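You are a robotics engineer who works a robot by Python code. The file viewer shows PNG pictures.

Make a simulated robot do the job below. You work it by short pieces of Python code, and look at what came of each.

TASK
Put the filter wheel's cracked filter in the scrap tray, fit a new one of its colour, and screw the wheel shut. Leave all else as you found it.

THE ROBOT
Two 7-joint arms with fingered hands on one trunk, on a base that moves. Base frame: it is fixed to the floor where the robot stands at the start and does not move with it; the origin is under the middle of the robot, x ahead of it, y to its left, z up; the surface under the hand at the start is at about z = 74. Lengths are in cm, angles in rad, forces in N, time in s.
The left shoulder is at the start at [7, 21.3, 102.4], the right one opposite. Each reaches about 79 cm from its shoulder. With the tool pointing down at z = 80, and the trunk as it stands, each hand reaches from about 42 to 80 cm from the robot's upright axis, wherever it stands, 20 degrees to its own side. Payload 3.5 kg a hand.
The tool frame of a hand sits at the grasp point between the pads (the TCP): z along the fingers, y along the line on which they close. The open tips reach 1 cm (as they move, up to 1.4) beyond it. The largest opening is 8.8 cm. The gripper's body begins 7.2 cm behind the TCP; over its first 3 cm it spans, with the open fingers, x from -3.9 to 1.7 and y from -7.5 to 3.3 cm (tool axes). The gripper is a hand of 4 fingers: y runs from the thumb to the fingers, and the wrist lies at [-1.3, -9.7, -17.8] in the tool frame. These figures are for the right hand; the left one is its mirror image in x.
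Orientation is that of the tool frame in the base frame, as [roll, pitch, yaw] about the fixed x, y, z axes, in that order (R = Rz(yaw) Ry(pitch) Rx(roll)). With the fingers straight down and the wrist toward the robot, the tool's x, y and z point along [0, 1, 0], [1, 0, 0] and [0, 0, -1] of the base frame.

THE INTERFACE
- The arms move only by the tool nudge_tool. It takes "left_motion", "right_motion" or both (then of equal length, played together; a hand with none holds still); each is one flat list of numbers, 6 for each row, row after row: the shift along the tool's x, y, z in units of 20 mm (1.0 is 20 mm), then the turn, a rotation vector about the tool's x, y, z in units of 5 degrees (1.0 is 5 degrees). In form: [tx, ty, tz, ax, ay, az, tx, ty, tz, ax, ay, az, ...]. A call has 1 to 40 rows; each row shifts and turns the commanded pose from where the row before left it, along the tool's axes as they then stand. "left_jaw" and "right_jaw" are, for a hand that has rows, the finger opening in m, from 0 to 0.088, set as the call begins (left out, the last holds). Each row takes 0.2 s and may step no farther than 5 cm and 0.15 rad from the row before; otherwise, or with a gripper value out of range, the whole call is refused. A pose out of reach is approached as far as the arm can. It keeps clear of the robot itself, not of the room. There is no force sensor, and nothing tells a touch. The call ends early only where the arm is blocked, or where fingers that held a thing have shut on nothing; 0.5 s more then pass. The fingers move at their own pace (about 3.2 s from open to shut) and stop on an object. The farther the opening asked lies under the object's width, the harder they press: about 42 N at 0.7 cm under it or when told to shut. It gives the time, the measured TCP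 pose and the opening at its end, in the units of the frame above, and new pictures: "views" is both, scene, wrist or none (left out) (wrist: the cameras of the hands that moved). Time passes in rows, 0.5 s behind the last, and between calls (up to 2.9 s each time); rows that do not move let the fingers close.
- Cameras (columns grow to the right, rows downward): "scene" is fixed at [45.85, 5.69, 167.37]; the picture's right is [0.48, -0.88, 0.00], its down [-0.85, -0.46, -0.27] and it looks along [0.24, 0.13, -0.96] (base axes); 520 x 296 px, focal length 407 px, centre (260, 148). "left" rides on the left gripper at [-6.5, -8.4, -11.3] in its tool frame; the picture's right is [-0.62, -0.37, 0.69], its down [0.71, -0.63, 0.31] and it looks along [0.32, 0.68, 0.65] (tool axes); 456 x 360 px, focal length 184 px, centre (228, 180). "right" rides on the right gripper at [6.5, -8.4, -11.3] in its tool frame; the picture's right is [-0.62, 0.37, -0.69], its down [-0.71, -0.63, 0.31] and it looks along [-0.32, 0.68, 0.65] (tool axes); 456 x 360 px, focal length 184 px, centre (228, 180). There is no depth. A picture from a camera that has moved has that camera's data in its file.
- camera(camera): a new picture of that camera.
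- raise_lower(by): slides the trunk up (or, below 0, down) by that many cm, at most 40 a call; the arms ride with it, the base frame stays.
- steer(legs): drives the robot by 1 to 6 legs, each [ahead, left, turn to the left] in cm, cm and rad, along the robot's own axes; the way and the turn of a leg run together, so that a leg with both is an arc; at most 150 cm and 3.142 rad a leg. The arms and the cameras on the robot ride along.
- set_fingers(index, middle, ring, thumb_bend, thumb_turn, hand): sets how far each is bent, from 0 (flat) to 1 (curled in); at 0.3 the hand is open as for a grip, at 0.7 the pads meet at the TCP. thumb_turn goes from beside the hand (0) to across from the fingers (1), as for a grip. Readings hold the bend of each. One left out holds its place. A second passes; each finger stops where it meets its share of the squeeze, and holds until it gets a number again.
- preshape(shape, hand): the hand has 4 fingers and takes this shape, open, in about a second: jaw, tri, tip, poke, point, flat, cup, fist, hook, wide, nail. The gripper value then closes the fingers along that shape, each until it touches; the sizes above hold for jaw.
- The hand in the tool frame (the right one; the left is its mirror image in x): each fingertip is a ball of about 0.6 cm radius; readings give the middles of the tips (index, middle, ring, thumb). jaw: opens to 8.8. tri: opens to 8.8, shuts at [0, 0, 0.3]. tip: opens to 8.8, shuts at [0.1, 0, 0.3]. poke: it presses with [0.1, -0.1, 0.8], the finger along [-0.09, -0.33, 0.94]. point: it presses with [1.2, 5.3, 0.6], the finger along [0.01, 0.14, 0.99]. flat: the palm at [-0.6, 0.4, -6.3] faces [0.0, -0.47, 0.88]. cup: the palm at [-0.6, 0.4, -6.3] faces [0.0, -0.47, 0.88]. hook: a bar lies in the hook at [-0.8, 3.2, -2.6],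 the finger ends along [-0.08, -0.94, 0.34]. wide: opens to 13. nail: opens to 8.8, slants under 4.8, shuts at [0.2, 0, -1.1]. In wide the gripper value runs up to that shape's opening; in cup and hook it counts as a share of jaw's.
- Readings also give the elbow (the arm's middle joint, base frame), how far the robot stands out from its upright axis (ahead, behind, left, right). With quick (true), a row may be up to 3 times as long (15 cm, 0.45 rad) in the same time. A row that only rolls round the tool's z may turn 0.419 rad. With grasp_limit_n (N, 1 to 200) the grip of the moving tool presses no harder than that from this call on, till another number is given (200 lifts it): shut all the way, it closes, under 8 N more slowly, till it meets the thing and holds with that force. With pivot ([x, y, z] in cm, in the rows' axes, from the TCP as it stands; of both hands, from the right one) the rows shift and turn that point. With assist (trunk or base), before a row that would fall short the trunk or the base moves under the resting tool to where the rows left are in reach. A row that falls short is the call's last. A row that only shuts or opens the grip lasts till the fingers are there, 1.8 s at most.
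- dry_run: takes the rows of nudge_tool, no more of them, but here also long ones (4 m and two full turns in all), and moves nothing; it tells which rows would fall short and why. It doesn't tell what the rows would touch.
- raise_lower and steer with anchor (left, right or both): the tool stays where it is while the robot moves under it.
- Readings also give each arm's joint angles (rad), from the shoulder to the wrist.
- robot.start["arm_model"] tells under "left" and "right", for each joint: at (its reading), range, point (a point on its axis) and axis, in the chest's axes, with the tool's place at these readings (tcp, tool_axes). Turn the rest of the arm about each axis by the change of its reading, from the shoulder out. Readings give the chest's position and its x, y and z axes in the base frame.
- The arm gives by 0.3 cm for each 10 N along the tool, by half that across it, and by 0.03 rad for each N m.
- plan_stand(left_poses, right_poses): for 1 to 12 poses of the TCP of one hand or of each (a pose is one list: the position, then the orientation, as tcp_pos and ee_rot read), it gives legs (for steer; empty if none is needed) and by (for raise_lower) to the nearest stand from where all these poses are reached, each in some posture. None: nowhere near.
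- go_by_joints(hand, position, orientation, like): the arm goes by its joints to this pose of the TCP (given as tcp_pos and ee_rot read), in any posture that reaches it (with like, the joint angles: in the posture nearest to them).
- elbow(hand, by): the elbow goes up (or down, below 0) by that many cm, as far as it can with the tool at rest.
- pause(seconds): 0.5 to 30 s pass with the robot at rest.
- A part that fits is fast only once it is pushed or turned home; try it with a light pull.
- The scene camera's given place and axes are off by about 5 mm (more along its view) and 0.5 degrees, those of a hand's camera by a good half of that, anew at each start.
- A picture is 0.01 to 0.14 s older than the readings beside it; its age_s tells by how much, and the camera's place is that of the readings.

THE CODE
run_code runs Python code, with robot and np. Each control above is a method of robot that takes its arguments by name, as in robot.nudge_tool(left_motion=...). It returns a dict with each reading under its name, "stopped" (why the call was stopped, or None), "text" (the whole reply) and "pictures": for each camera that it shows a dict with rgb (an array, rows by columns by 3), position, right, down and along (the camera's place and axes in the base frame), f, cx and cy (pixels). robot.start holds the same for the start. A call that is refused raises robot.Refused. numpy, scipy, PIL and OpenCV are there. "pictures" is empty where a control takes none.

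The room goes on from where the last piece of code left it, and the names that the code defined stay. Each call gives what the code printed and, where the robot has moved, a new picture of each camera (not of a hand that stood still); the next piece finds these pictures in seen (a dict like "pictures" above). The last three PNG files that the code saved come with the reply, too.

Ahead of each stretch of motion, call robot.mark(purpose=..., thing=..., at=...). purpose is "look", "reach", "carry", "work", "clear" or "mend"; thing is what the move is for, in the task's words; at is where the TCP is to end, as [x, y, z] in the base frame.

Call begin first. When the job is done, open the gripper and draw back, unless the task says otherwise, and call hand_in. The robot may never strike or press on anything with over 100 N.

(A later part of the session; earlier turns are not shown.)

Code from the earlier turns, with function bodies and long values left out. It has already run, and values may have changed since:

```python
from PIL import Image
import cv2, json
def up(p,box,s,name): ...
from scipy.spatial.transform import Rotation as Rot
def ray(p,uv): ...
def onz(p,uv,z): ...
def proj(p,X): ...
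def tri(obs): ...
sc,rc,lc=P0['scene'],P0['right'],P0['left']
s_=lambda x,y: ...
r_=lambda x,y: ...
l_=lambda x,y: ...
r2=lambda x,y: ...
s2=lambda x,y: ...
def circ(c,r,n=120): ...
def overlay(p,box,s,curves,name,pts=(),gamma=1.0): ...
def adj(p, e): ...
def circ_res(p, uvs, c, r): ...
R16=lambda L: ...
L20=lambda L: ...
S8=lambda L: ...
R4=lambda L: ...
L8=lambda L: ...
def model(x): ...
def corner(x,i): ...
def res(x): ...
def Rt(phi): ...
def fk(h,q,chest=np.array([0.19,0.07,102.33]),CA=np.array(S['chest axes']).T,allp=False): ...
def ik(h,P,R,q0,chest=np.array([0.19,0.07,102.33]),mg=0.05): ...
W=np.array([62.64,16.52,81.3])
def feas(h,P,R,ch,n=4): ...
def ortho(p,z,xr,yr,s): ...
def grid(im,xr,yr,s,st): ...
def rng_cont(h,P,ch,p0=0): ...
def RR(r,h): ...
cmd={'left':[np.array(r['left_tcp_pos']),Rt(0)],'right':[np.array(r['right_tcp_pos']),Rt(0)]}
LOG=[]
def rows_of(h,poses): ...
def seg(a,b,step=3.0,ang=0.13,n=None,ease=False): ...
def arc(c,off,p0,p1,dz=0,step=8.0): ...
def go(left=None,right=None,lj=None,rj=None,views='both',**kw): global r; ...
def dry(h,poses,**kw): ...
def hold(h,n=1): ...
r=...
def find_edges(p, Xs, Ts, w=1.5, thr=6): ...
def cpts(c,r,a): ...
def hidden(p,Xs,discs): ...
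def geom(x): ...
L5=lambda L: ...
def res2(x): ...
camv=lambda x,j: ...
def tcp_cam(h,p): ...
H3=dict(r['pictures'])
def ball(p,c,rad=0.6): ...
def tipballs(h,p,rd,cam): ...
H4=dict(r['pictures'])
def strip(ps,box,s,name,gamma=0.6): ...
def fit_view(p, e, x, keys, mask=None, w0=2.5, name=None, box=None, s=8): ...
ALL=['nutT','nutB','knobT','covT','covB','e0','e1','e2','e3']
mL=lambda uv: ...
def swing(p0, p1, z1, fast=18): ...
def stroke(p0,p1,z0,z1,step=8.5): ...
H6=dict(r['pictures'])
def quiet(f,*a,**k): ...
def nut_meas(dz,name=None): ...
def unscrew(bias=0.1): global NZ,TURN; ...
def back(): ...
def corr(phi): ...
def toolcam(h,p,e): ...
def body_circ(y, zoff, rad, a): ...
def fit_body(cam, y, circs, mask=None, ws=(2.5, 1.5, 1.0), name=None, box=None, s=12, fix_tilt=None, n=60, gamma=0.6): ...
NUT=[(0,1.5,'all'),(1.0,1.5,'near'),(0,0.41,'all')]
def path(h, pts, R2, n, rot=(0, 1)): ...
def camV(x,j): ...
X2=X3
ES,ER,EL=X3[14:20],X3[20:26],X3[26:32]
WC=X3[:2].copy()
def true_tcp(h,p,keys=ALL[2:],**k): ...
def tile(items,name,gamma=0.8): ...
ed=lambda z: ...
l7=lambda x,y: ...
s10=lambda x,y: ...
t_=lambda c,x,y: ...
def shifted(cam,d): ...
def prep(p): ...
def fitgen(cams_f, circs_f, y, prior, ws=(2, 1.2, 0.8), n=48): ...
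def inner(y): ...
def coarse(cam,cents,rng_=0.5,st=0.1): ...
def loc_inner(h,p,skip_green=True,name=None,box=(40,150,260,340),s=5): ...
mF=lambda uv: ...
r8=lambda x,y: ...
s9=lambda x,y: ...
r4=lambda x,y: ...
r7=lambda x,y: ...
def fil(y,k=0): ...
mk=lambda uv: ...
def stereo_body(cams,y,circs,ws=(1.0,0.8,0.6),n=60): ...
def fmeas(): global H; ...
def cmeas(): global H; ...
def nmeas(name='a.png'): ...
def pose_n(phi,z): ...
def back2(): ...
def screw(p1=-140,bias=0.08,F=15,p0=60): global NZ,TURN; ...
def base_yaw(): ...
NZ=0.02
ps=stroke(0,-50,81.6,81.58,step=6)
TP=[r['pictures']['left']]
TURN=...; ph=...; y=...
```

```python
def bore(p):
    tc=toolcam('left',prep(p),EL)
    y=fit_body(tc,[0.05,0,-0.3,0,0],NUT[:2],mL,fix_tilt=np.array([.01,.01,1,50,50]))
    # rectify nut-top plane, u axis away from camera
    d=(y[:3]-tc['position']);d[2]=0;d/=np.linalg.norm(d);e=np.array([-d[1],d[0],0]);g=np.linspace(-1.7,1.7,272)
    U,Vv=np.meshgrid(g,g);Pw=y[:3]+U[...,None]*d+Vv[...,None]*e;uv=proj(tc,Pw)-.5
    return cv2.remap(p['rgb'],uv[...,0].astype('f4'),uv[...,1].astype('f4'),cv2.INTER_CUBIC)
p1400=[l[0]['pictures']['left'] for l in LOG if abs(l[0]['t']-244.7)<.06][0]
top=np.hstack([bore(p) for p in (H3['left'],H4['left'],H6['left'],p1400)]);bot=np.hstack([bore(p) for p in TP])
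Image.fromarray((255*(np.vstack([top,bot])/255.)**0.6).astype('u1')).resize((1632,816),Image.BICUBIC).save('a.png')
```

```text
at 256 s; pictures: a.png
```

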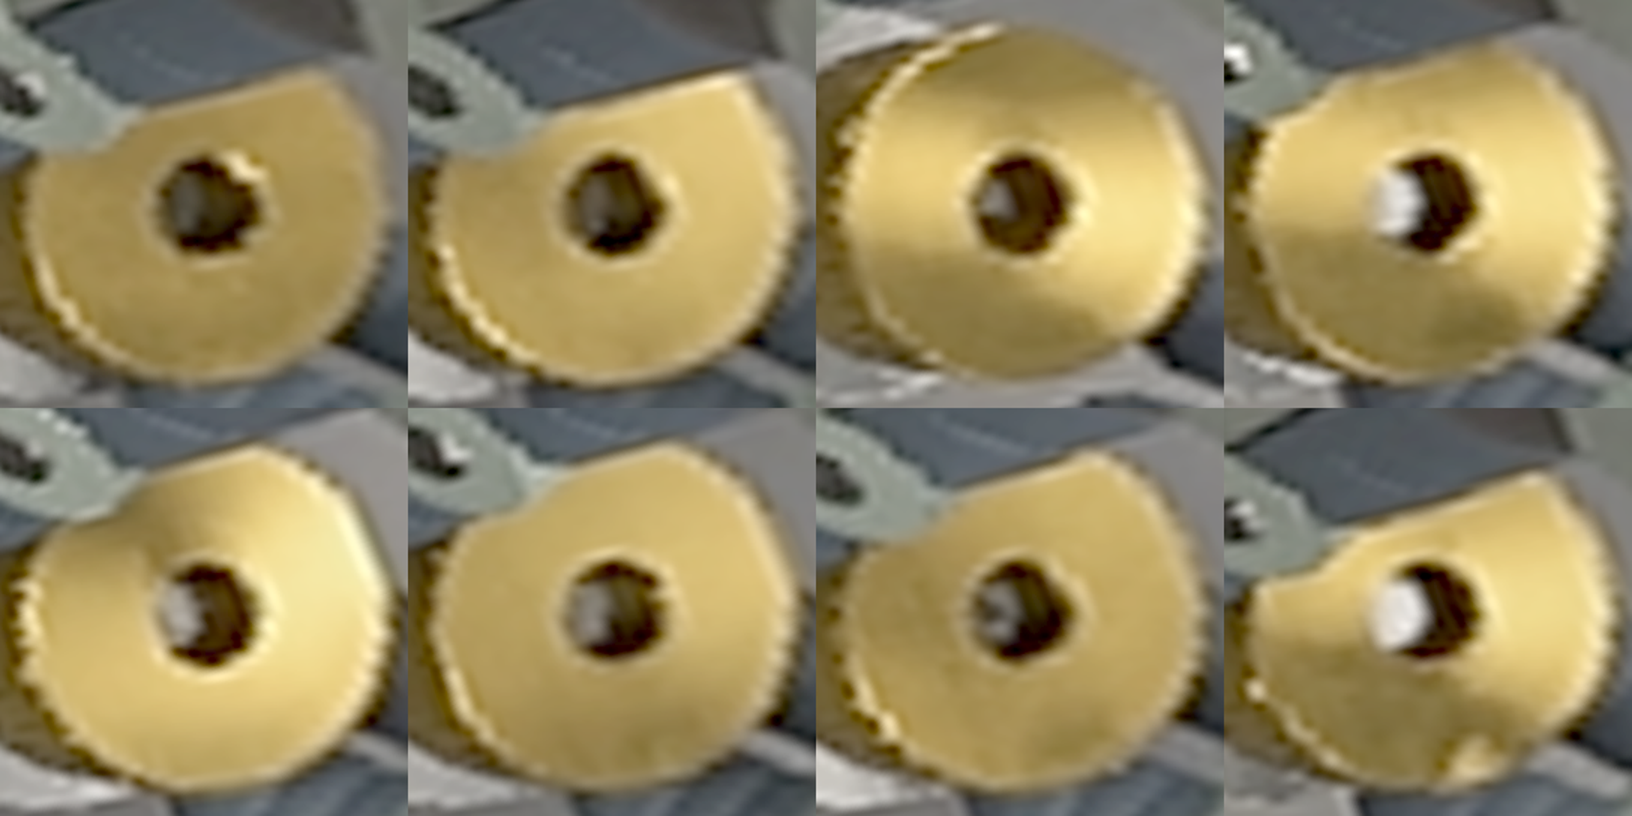

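```python
ps=stroke(-140,-152,81.58,81.58,step=3)
d=dry('left',ps)
if 'fall short' not in d['text']:
    go(left=ps,lj=1.2,grasp_limit_n=30);TURN-=12;y=nut_meas(0,'a.png');print('yaw',base_yaw());TP.append(r['pictures']['left'])
    strip(TP[1:],(205,175,275,255),6,'b.png')
```

```text
every row is in reach
left fingertips at the last pose, as now bent (base frame): [[60.7, 16.5, 81.3], [61.3, 15.0, 81.3], [63.9, 14.8, 87.1], [63.8, 17.5, 81.4]]
left t 257.4 stop None cmd [62.741 16.445 81.58 ] err [-0.311  0.555  0.03 ] rot [-0.186  0.589  0.35 ] gap 2.21 tips [[-0.77, 1.25, 0.2], [0.57, 1.97, 0.27], [2.23, -0.46, -5.49], [-0.19, -1.45, 0.07]]
  turn -1552 t 257.4 tcp [62.703 16.989 81.57 ] gap 2.21 fit [ 0.167  0.096  0.026 -0.004  0.004] tipz [0.2, 0.27, 0.07]
yaw [-0.291 -0.25 ]
at 257 s; pictures: scene, left, a.png, b.png
```

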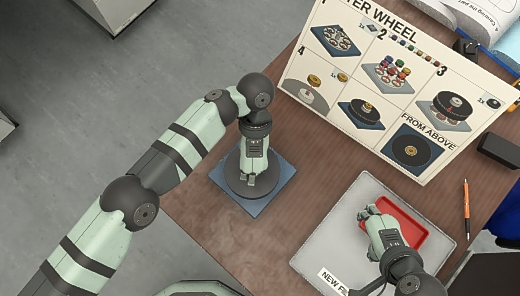

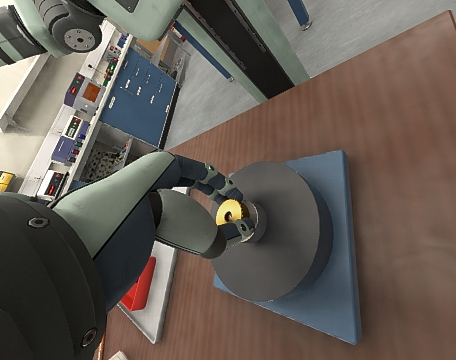

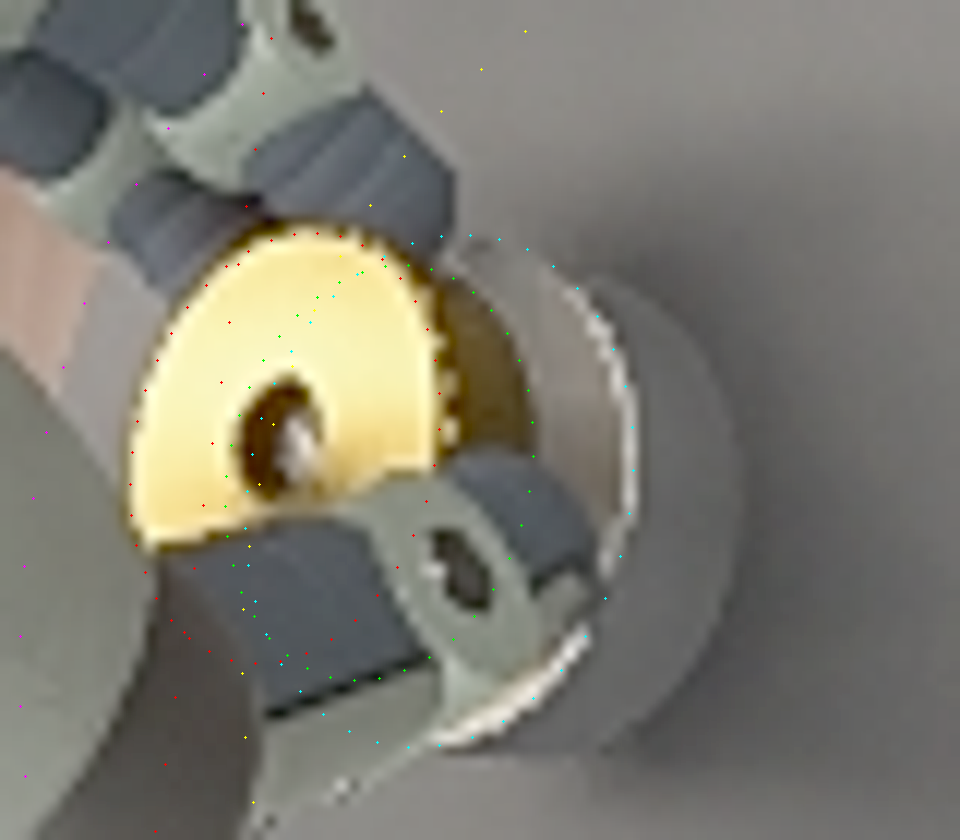

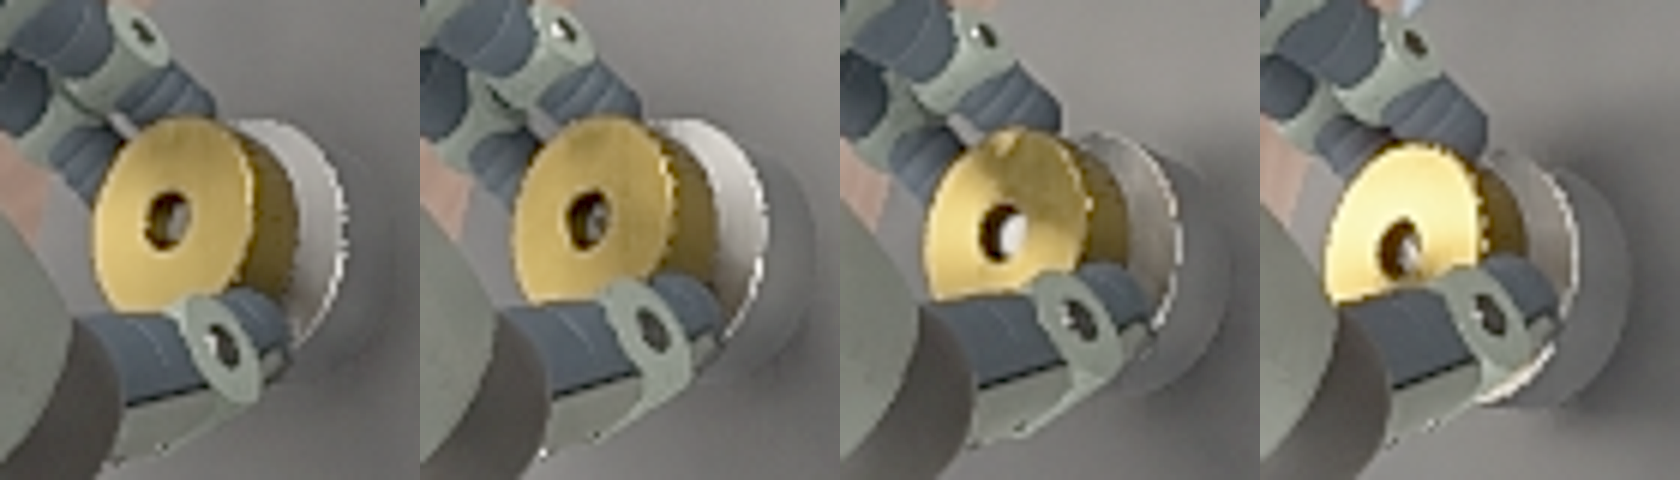

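```python
P=cmd['left'][0].copy();END=np.array([56,36,93.])
ps=path('left',[P+[0,0,2.5],P+[-0.8,3,6.5],END],Rt(-70),17,rot=(0.04,1))
d=dry('left',ps)
if 'fall short' not in d['text']:
    robot.mark(purpose='clear',thing="filter wheel's nut",at=END.tolist())
    go(left=hold('left')+ps,lj=7.0)
    HE=dict(r['pictures']);p=HE['right']=robot.camera(camera='right')['pictures']['right'];uv=proj(p,W).astype(int)
    print(fit_view(p,ER,X2,ALL,None,name='a.png',box=(uv[0]-50,uv[1]-40,uv[0]+50,uv[1]+50),s=9))
    uv=proj(HE['left'],W).astype(int);print(fit_view(HE['left'],EL,X2,ALL,mL,name='c.png',box=(uv[0]-50,uv[1]-40,uv[0]+60,uv[1]+60),s=8))
    Image.fromarray(np.vstack([sc['rgb'],HE['scene']['rgb']])).resize((1040,1184),Image.LANCZOS).save('b.png')
```

```text
every row is in reach
left fingertips at the last pose, as now bent (base frame): [[55.5, 34.6, 92.8], [56.9, 34.5, 92.7], [57.7, 37.3, 98.5], [55.1, 37.4, 92.9]]
left t 263.4 stop None cmd [56. 36. 93.] err [-0.14  0.09  0.04] rot [-0.027  0.173 -0.004] gap 7.09 tips [[-0.73, 3.93, 0.43], [0.7, 4.09, 0.35], [2.03, -0.61, -4.58], [0.03, -4.07, 0.32]]
[ 0.09   0.041 -0.091 -0.003 -0.013]
[-0.1    0.074  0.158 -0.001  0.006]
at 263 s; pictures: scene, left, a.png, c.png, b.png
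```

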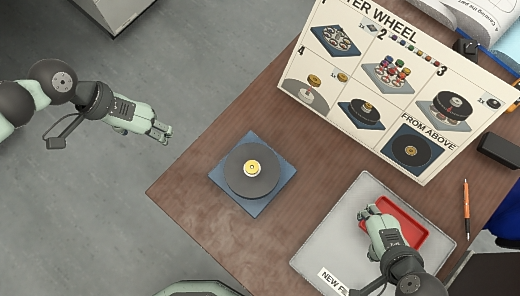

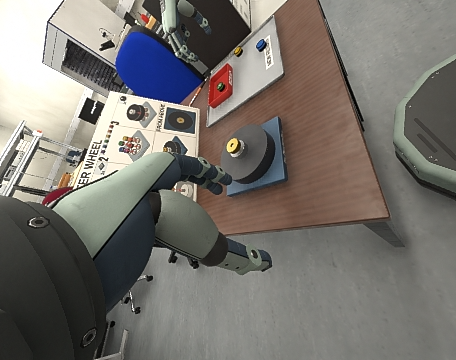

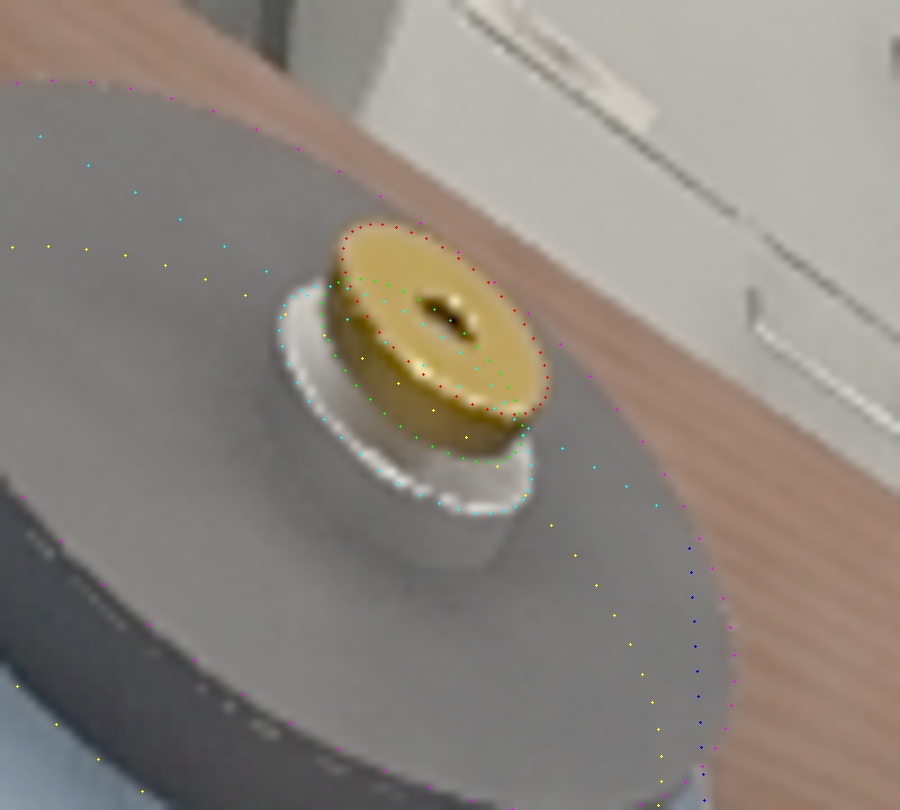

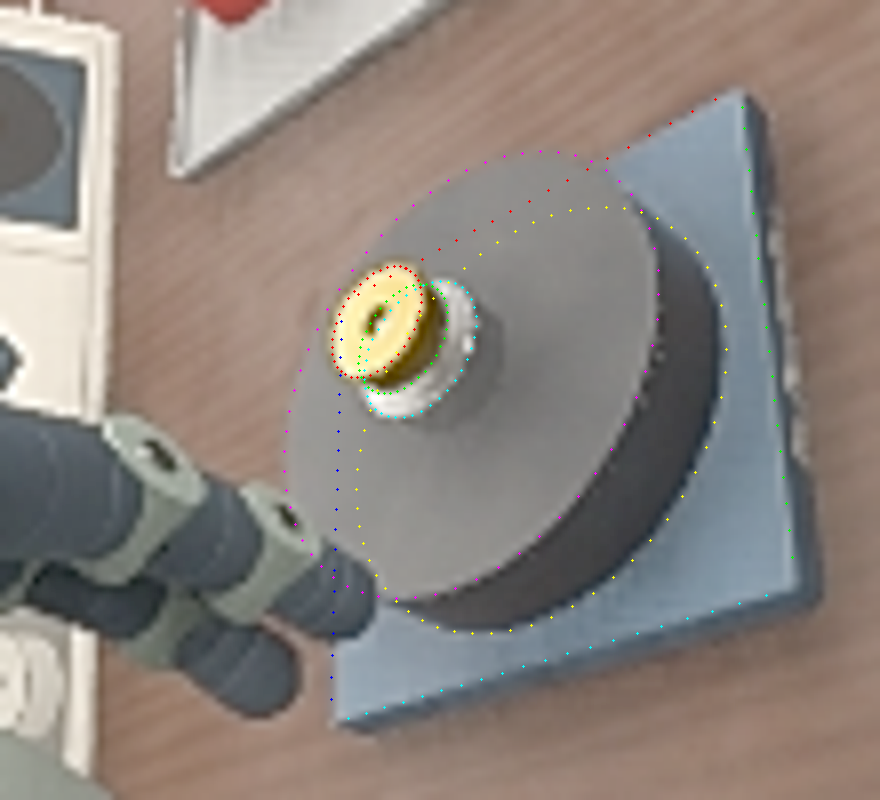

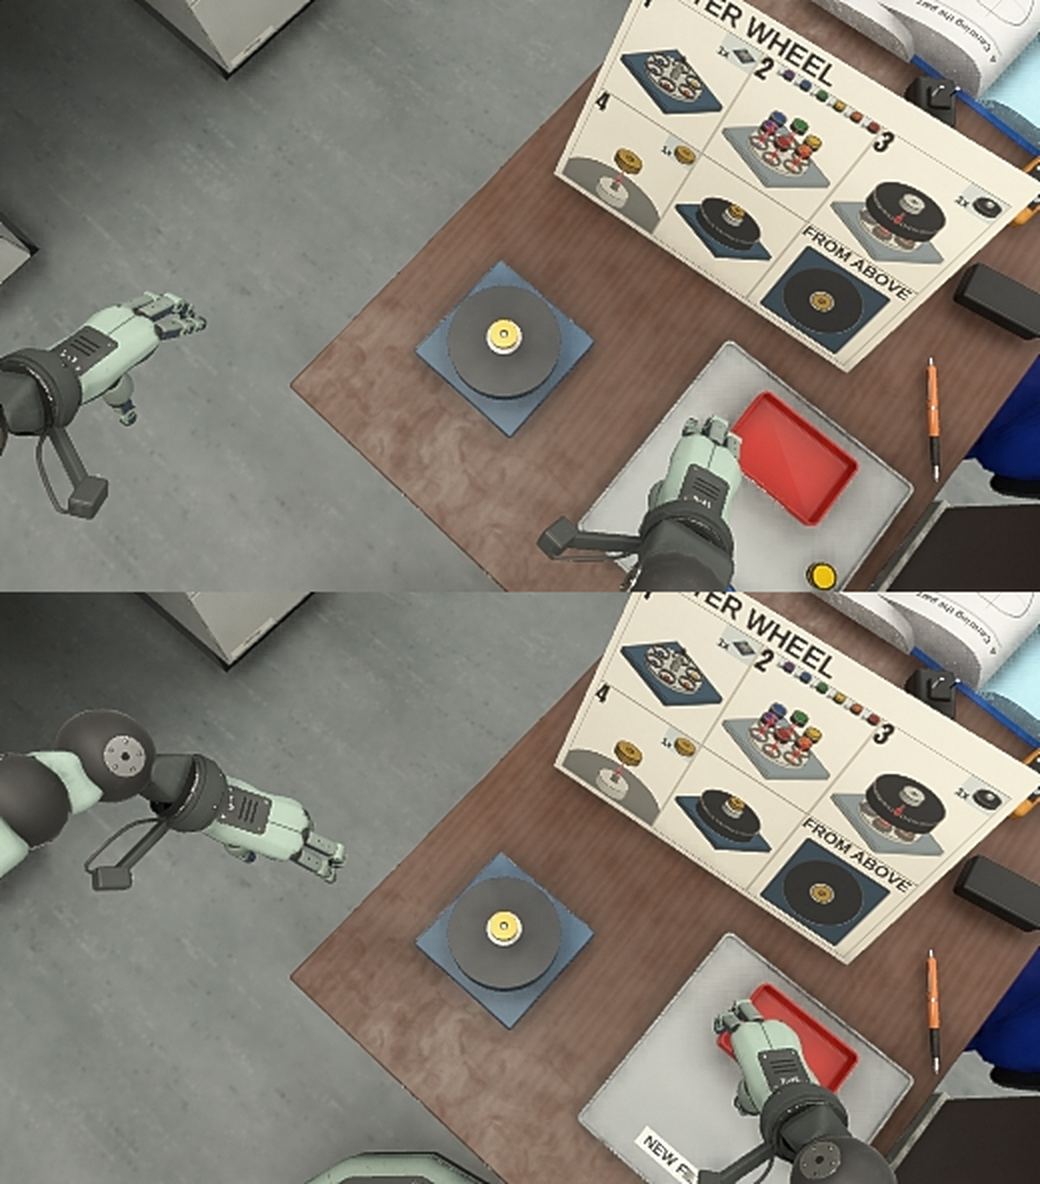

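Request:
hand_in()

```text
Handed in.
```

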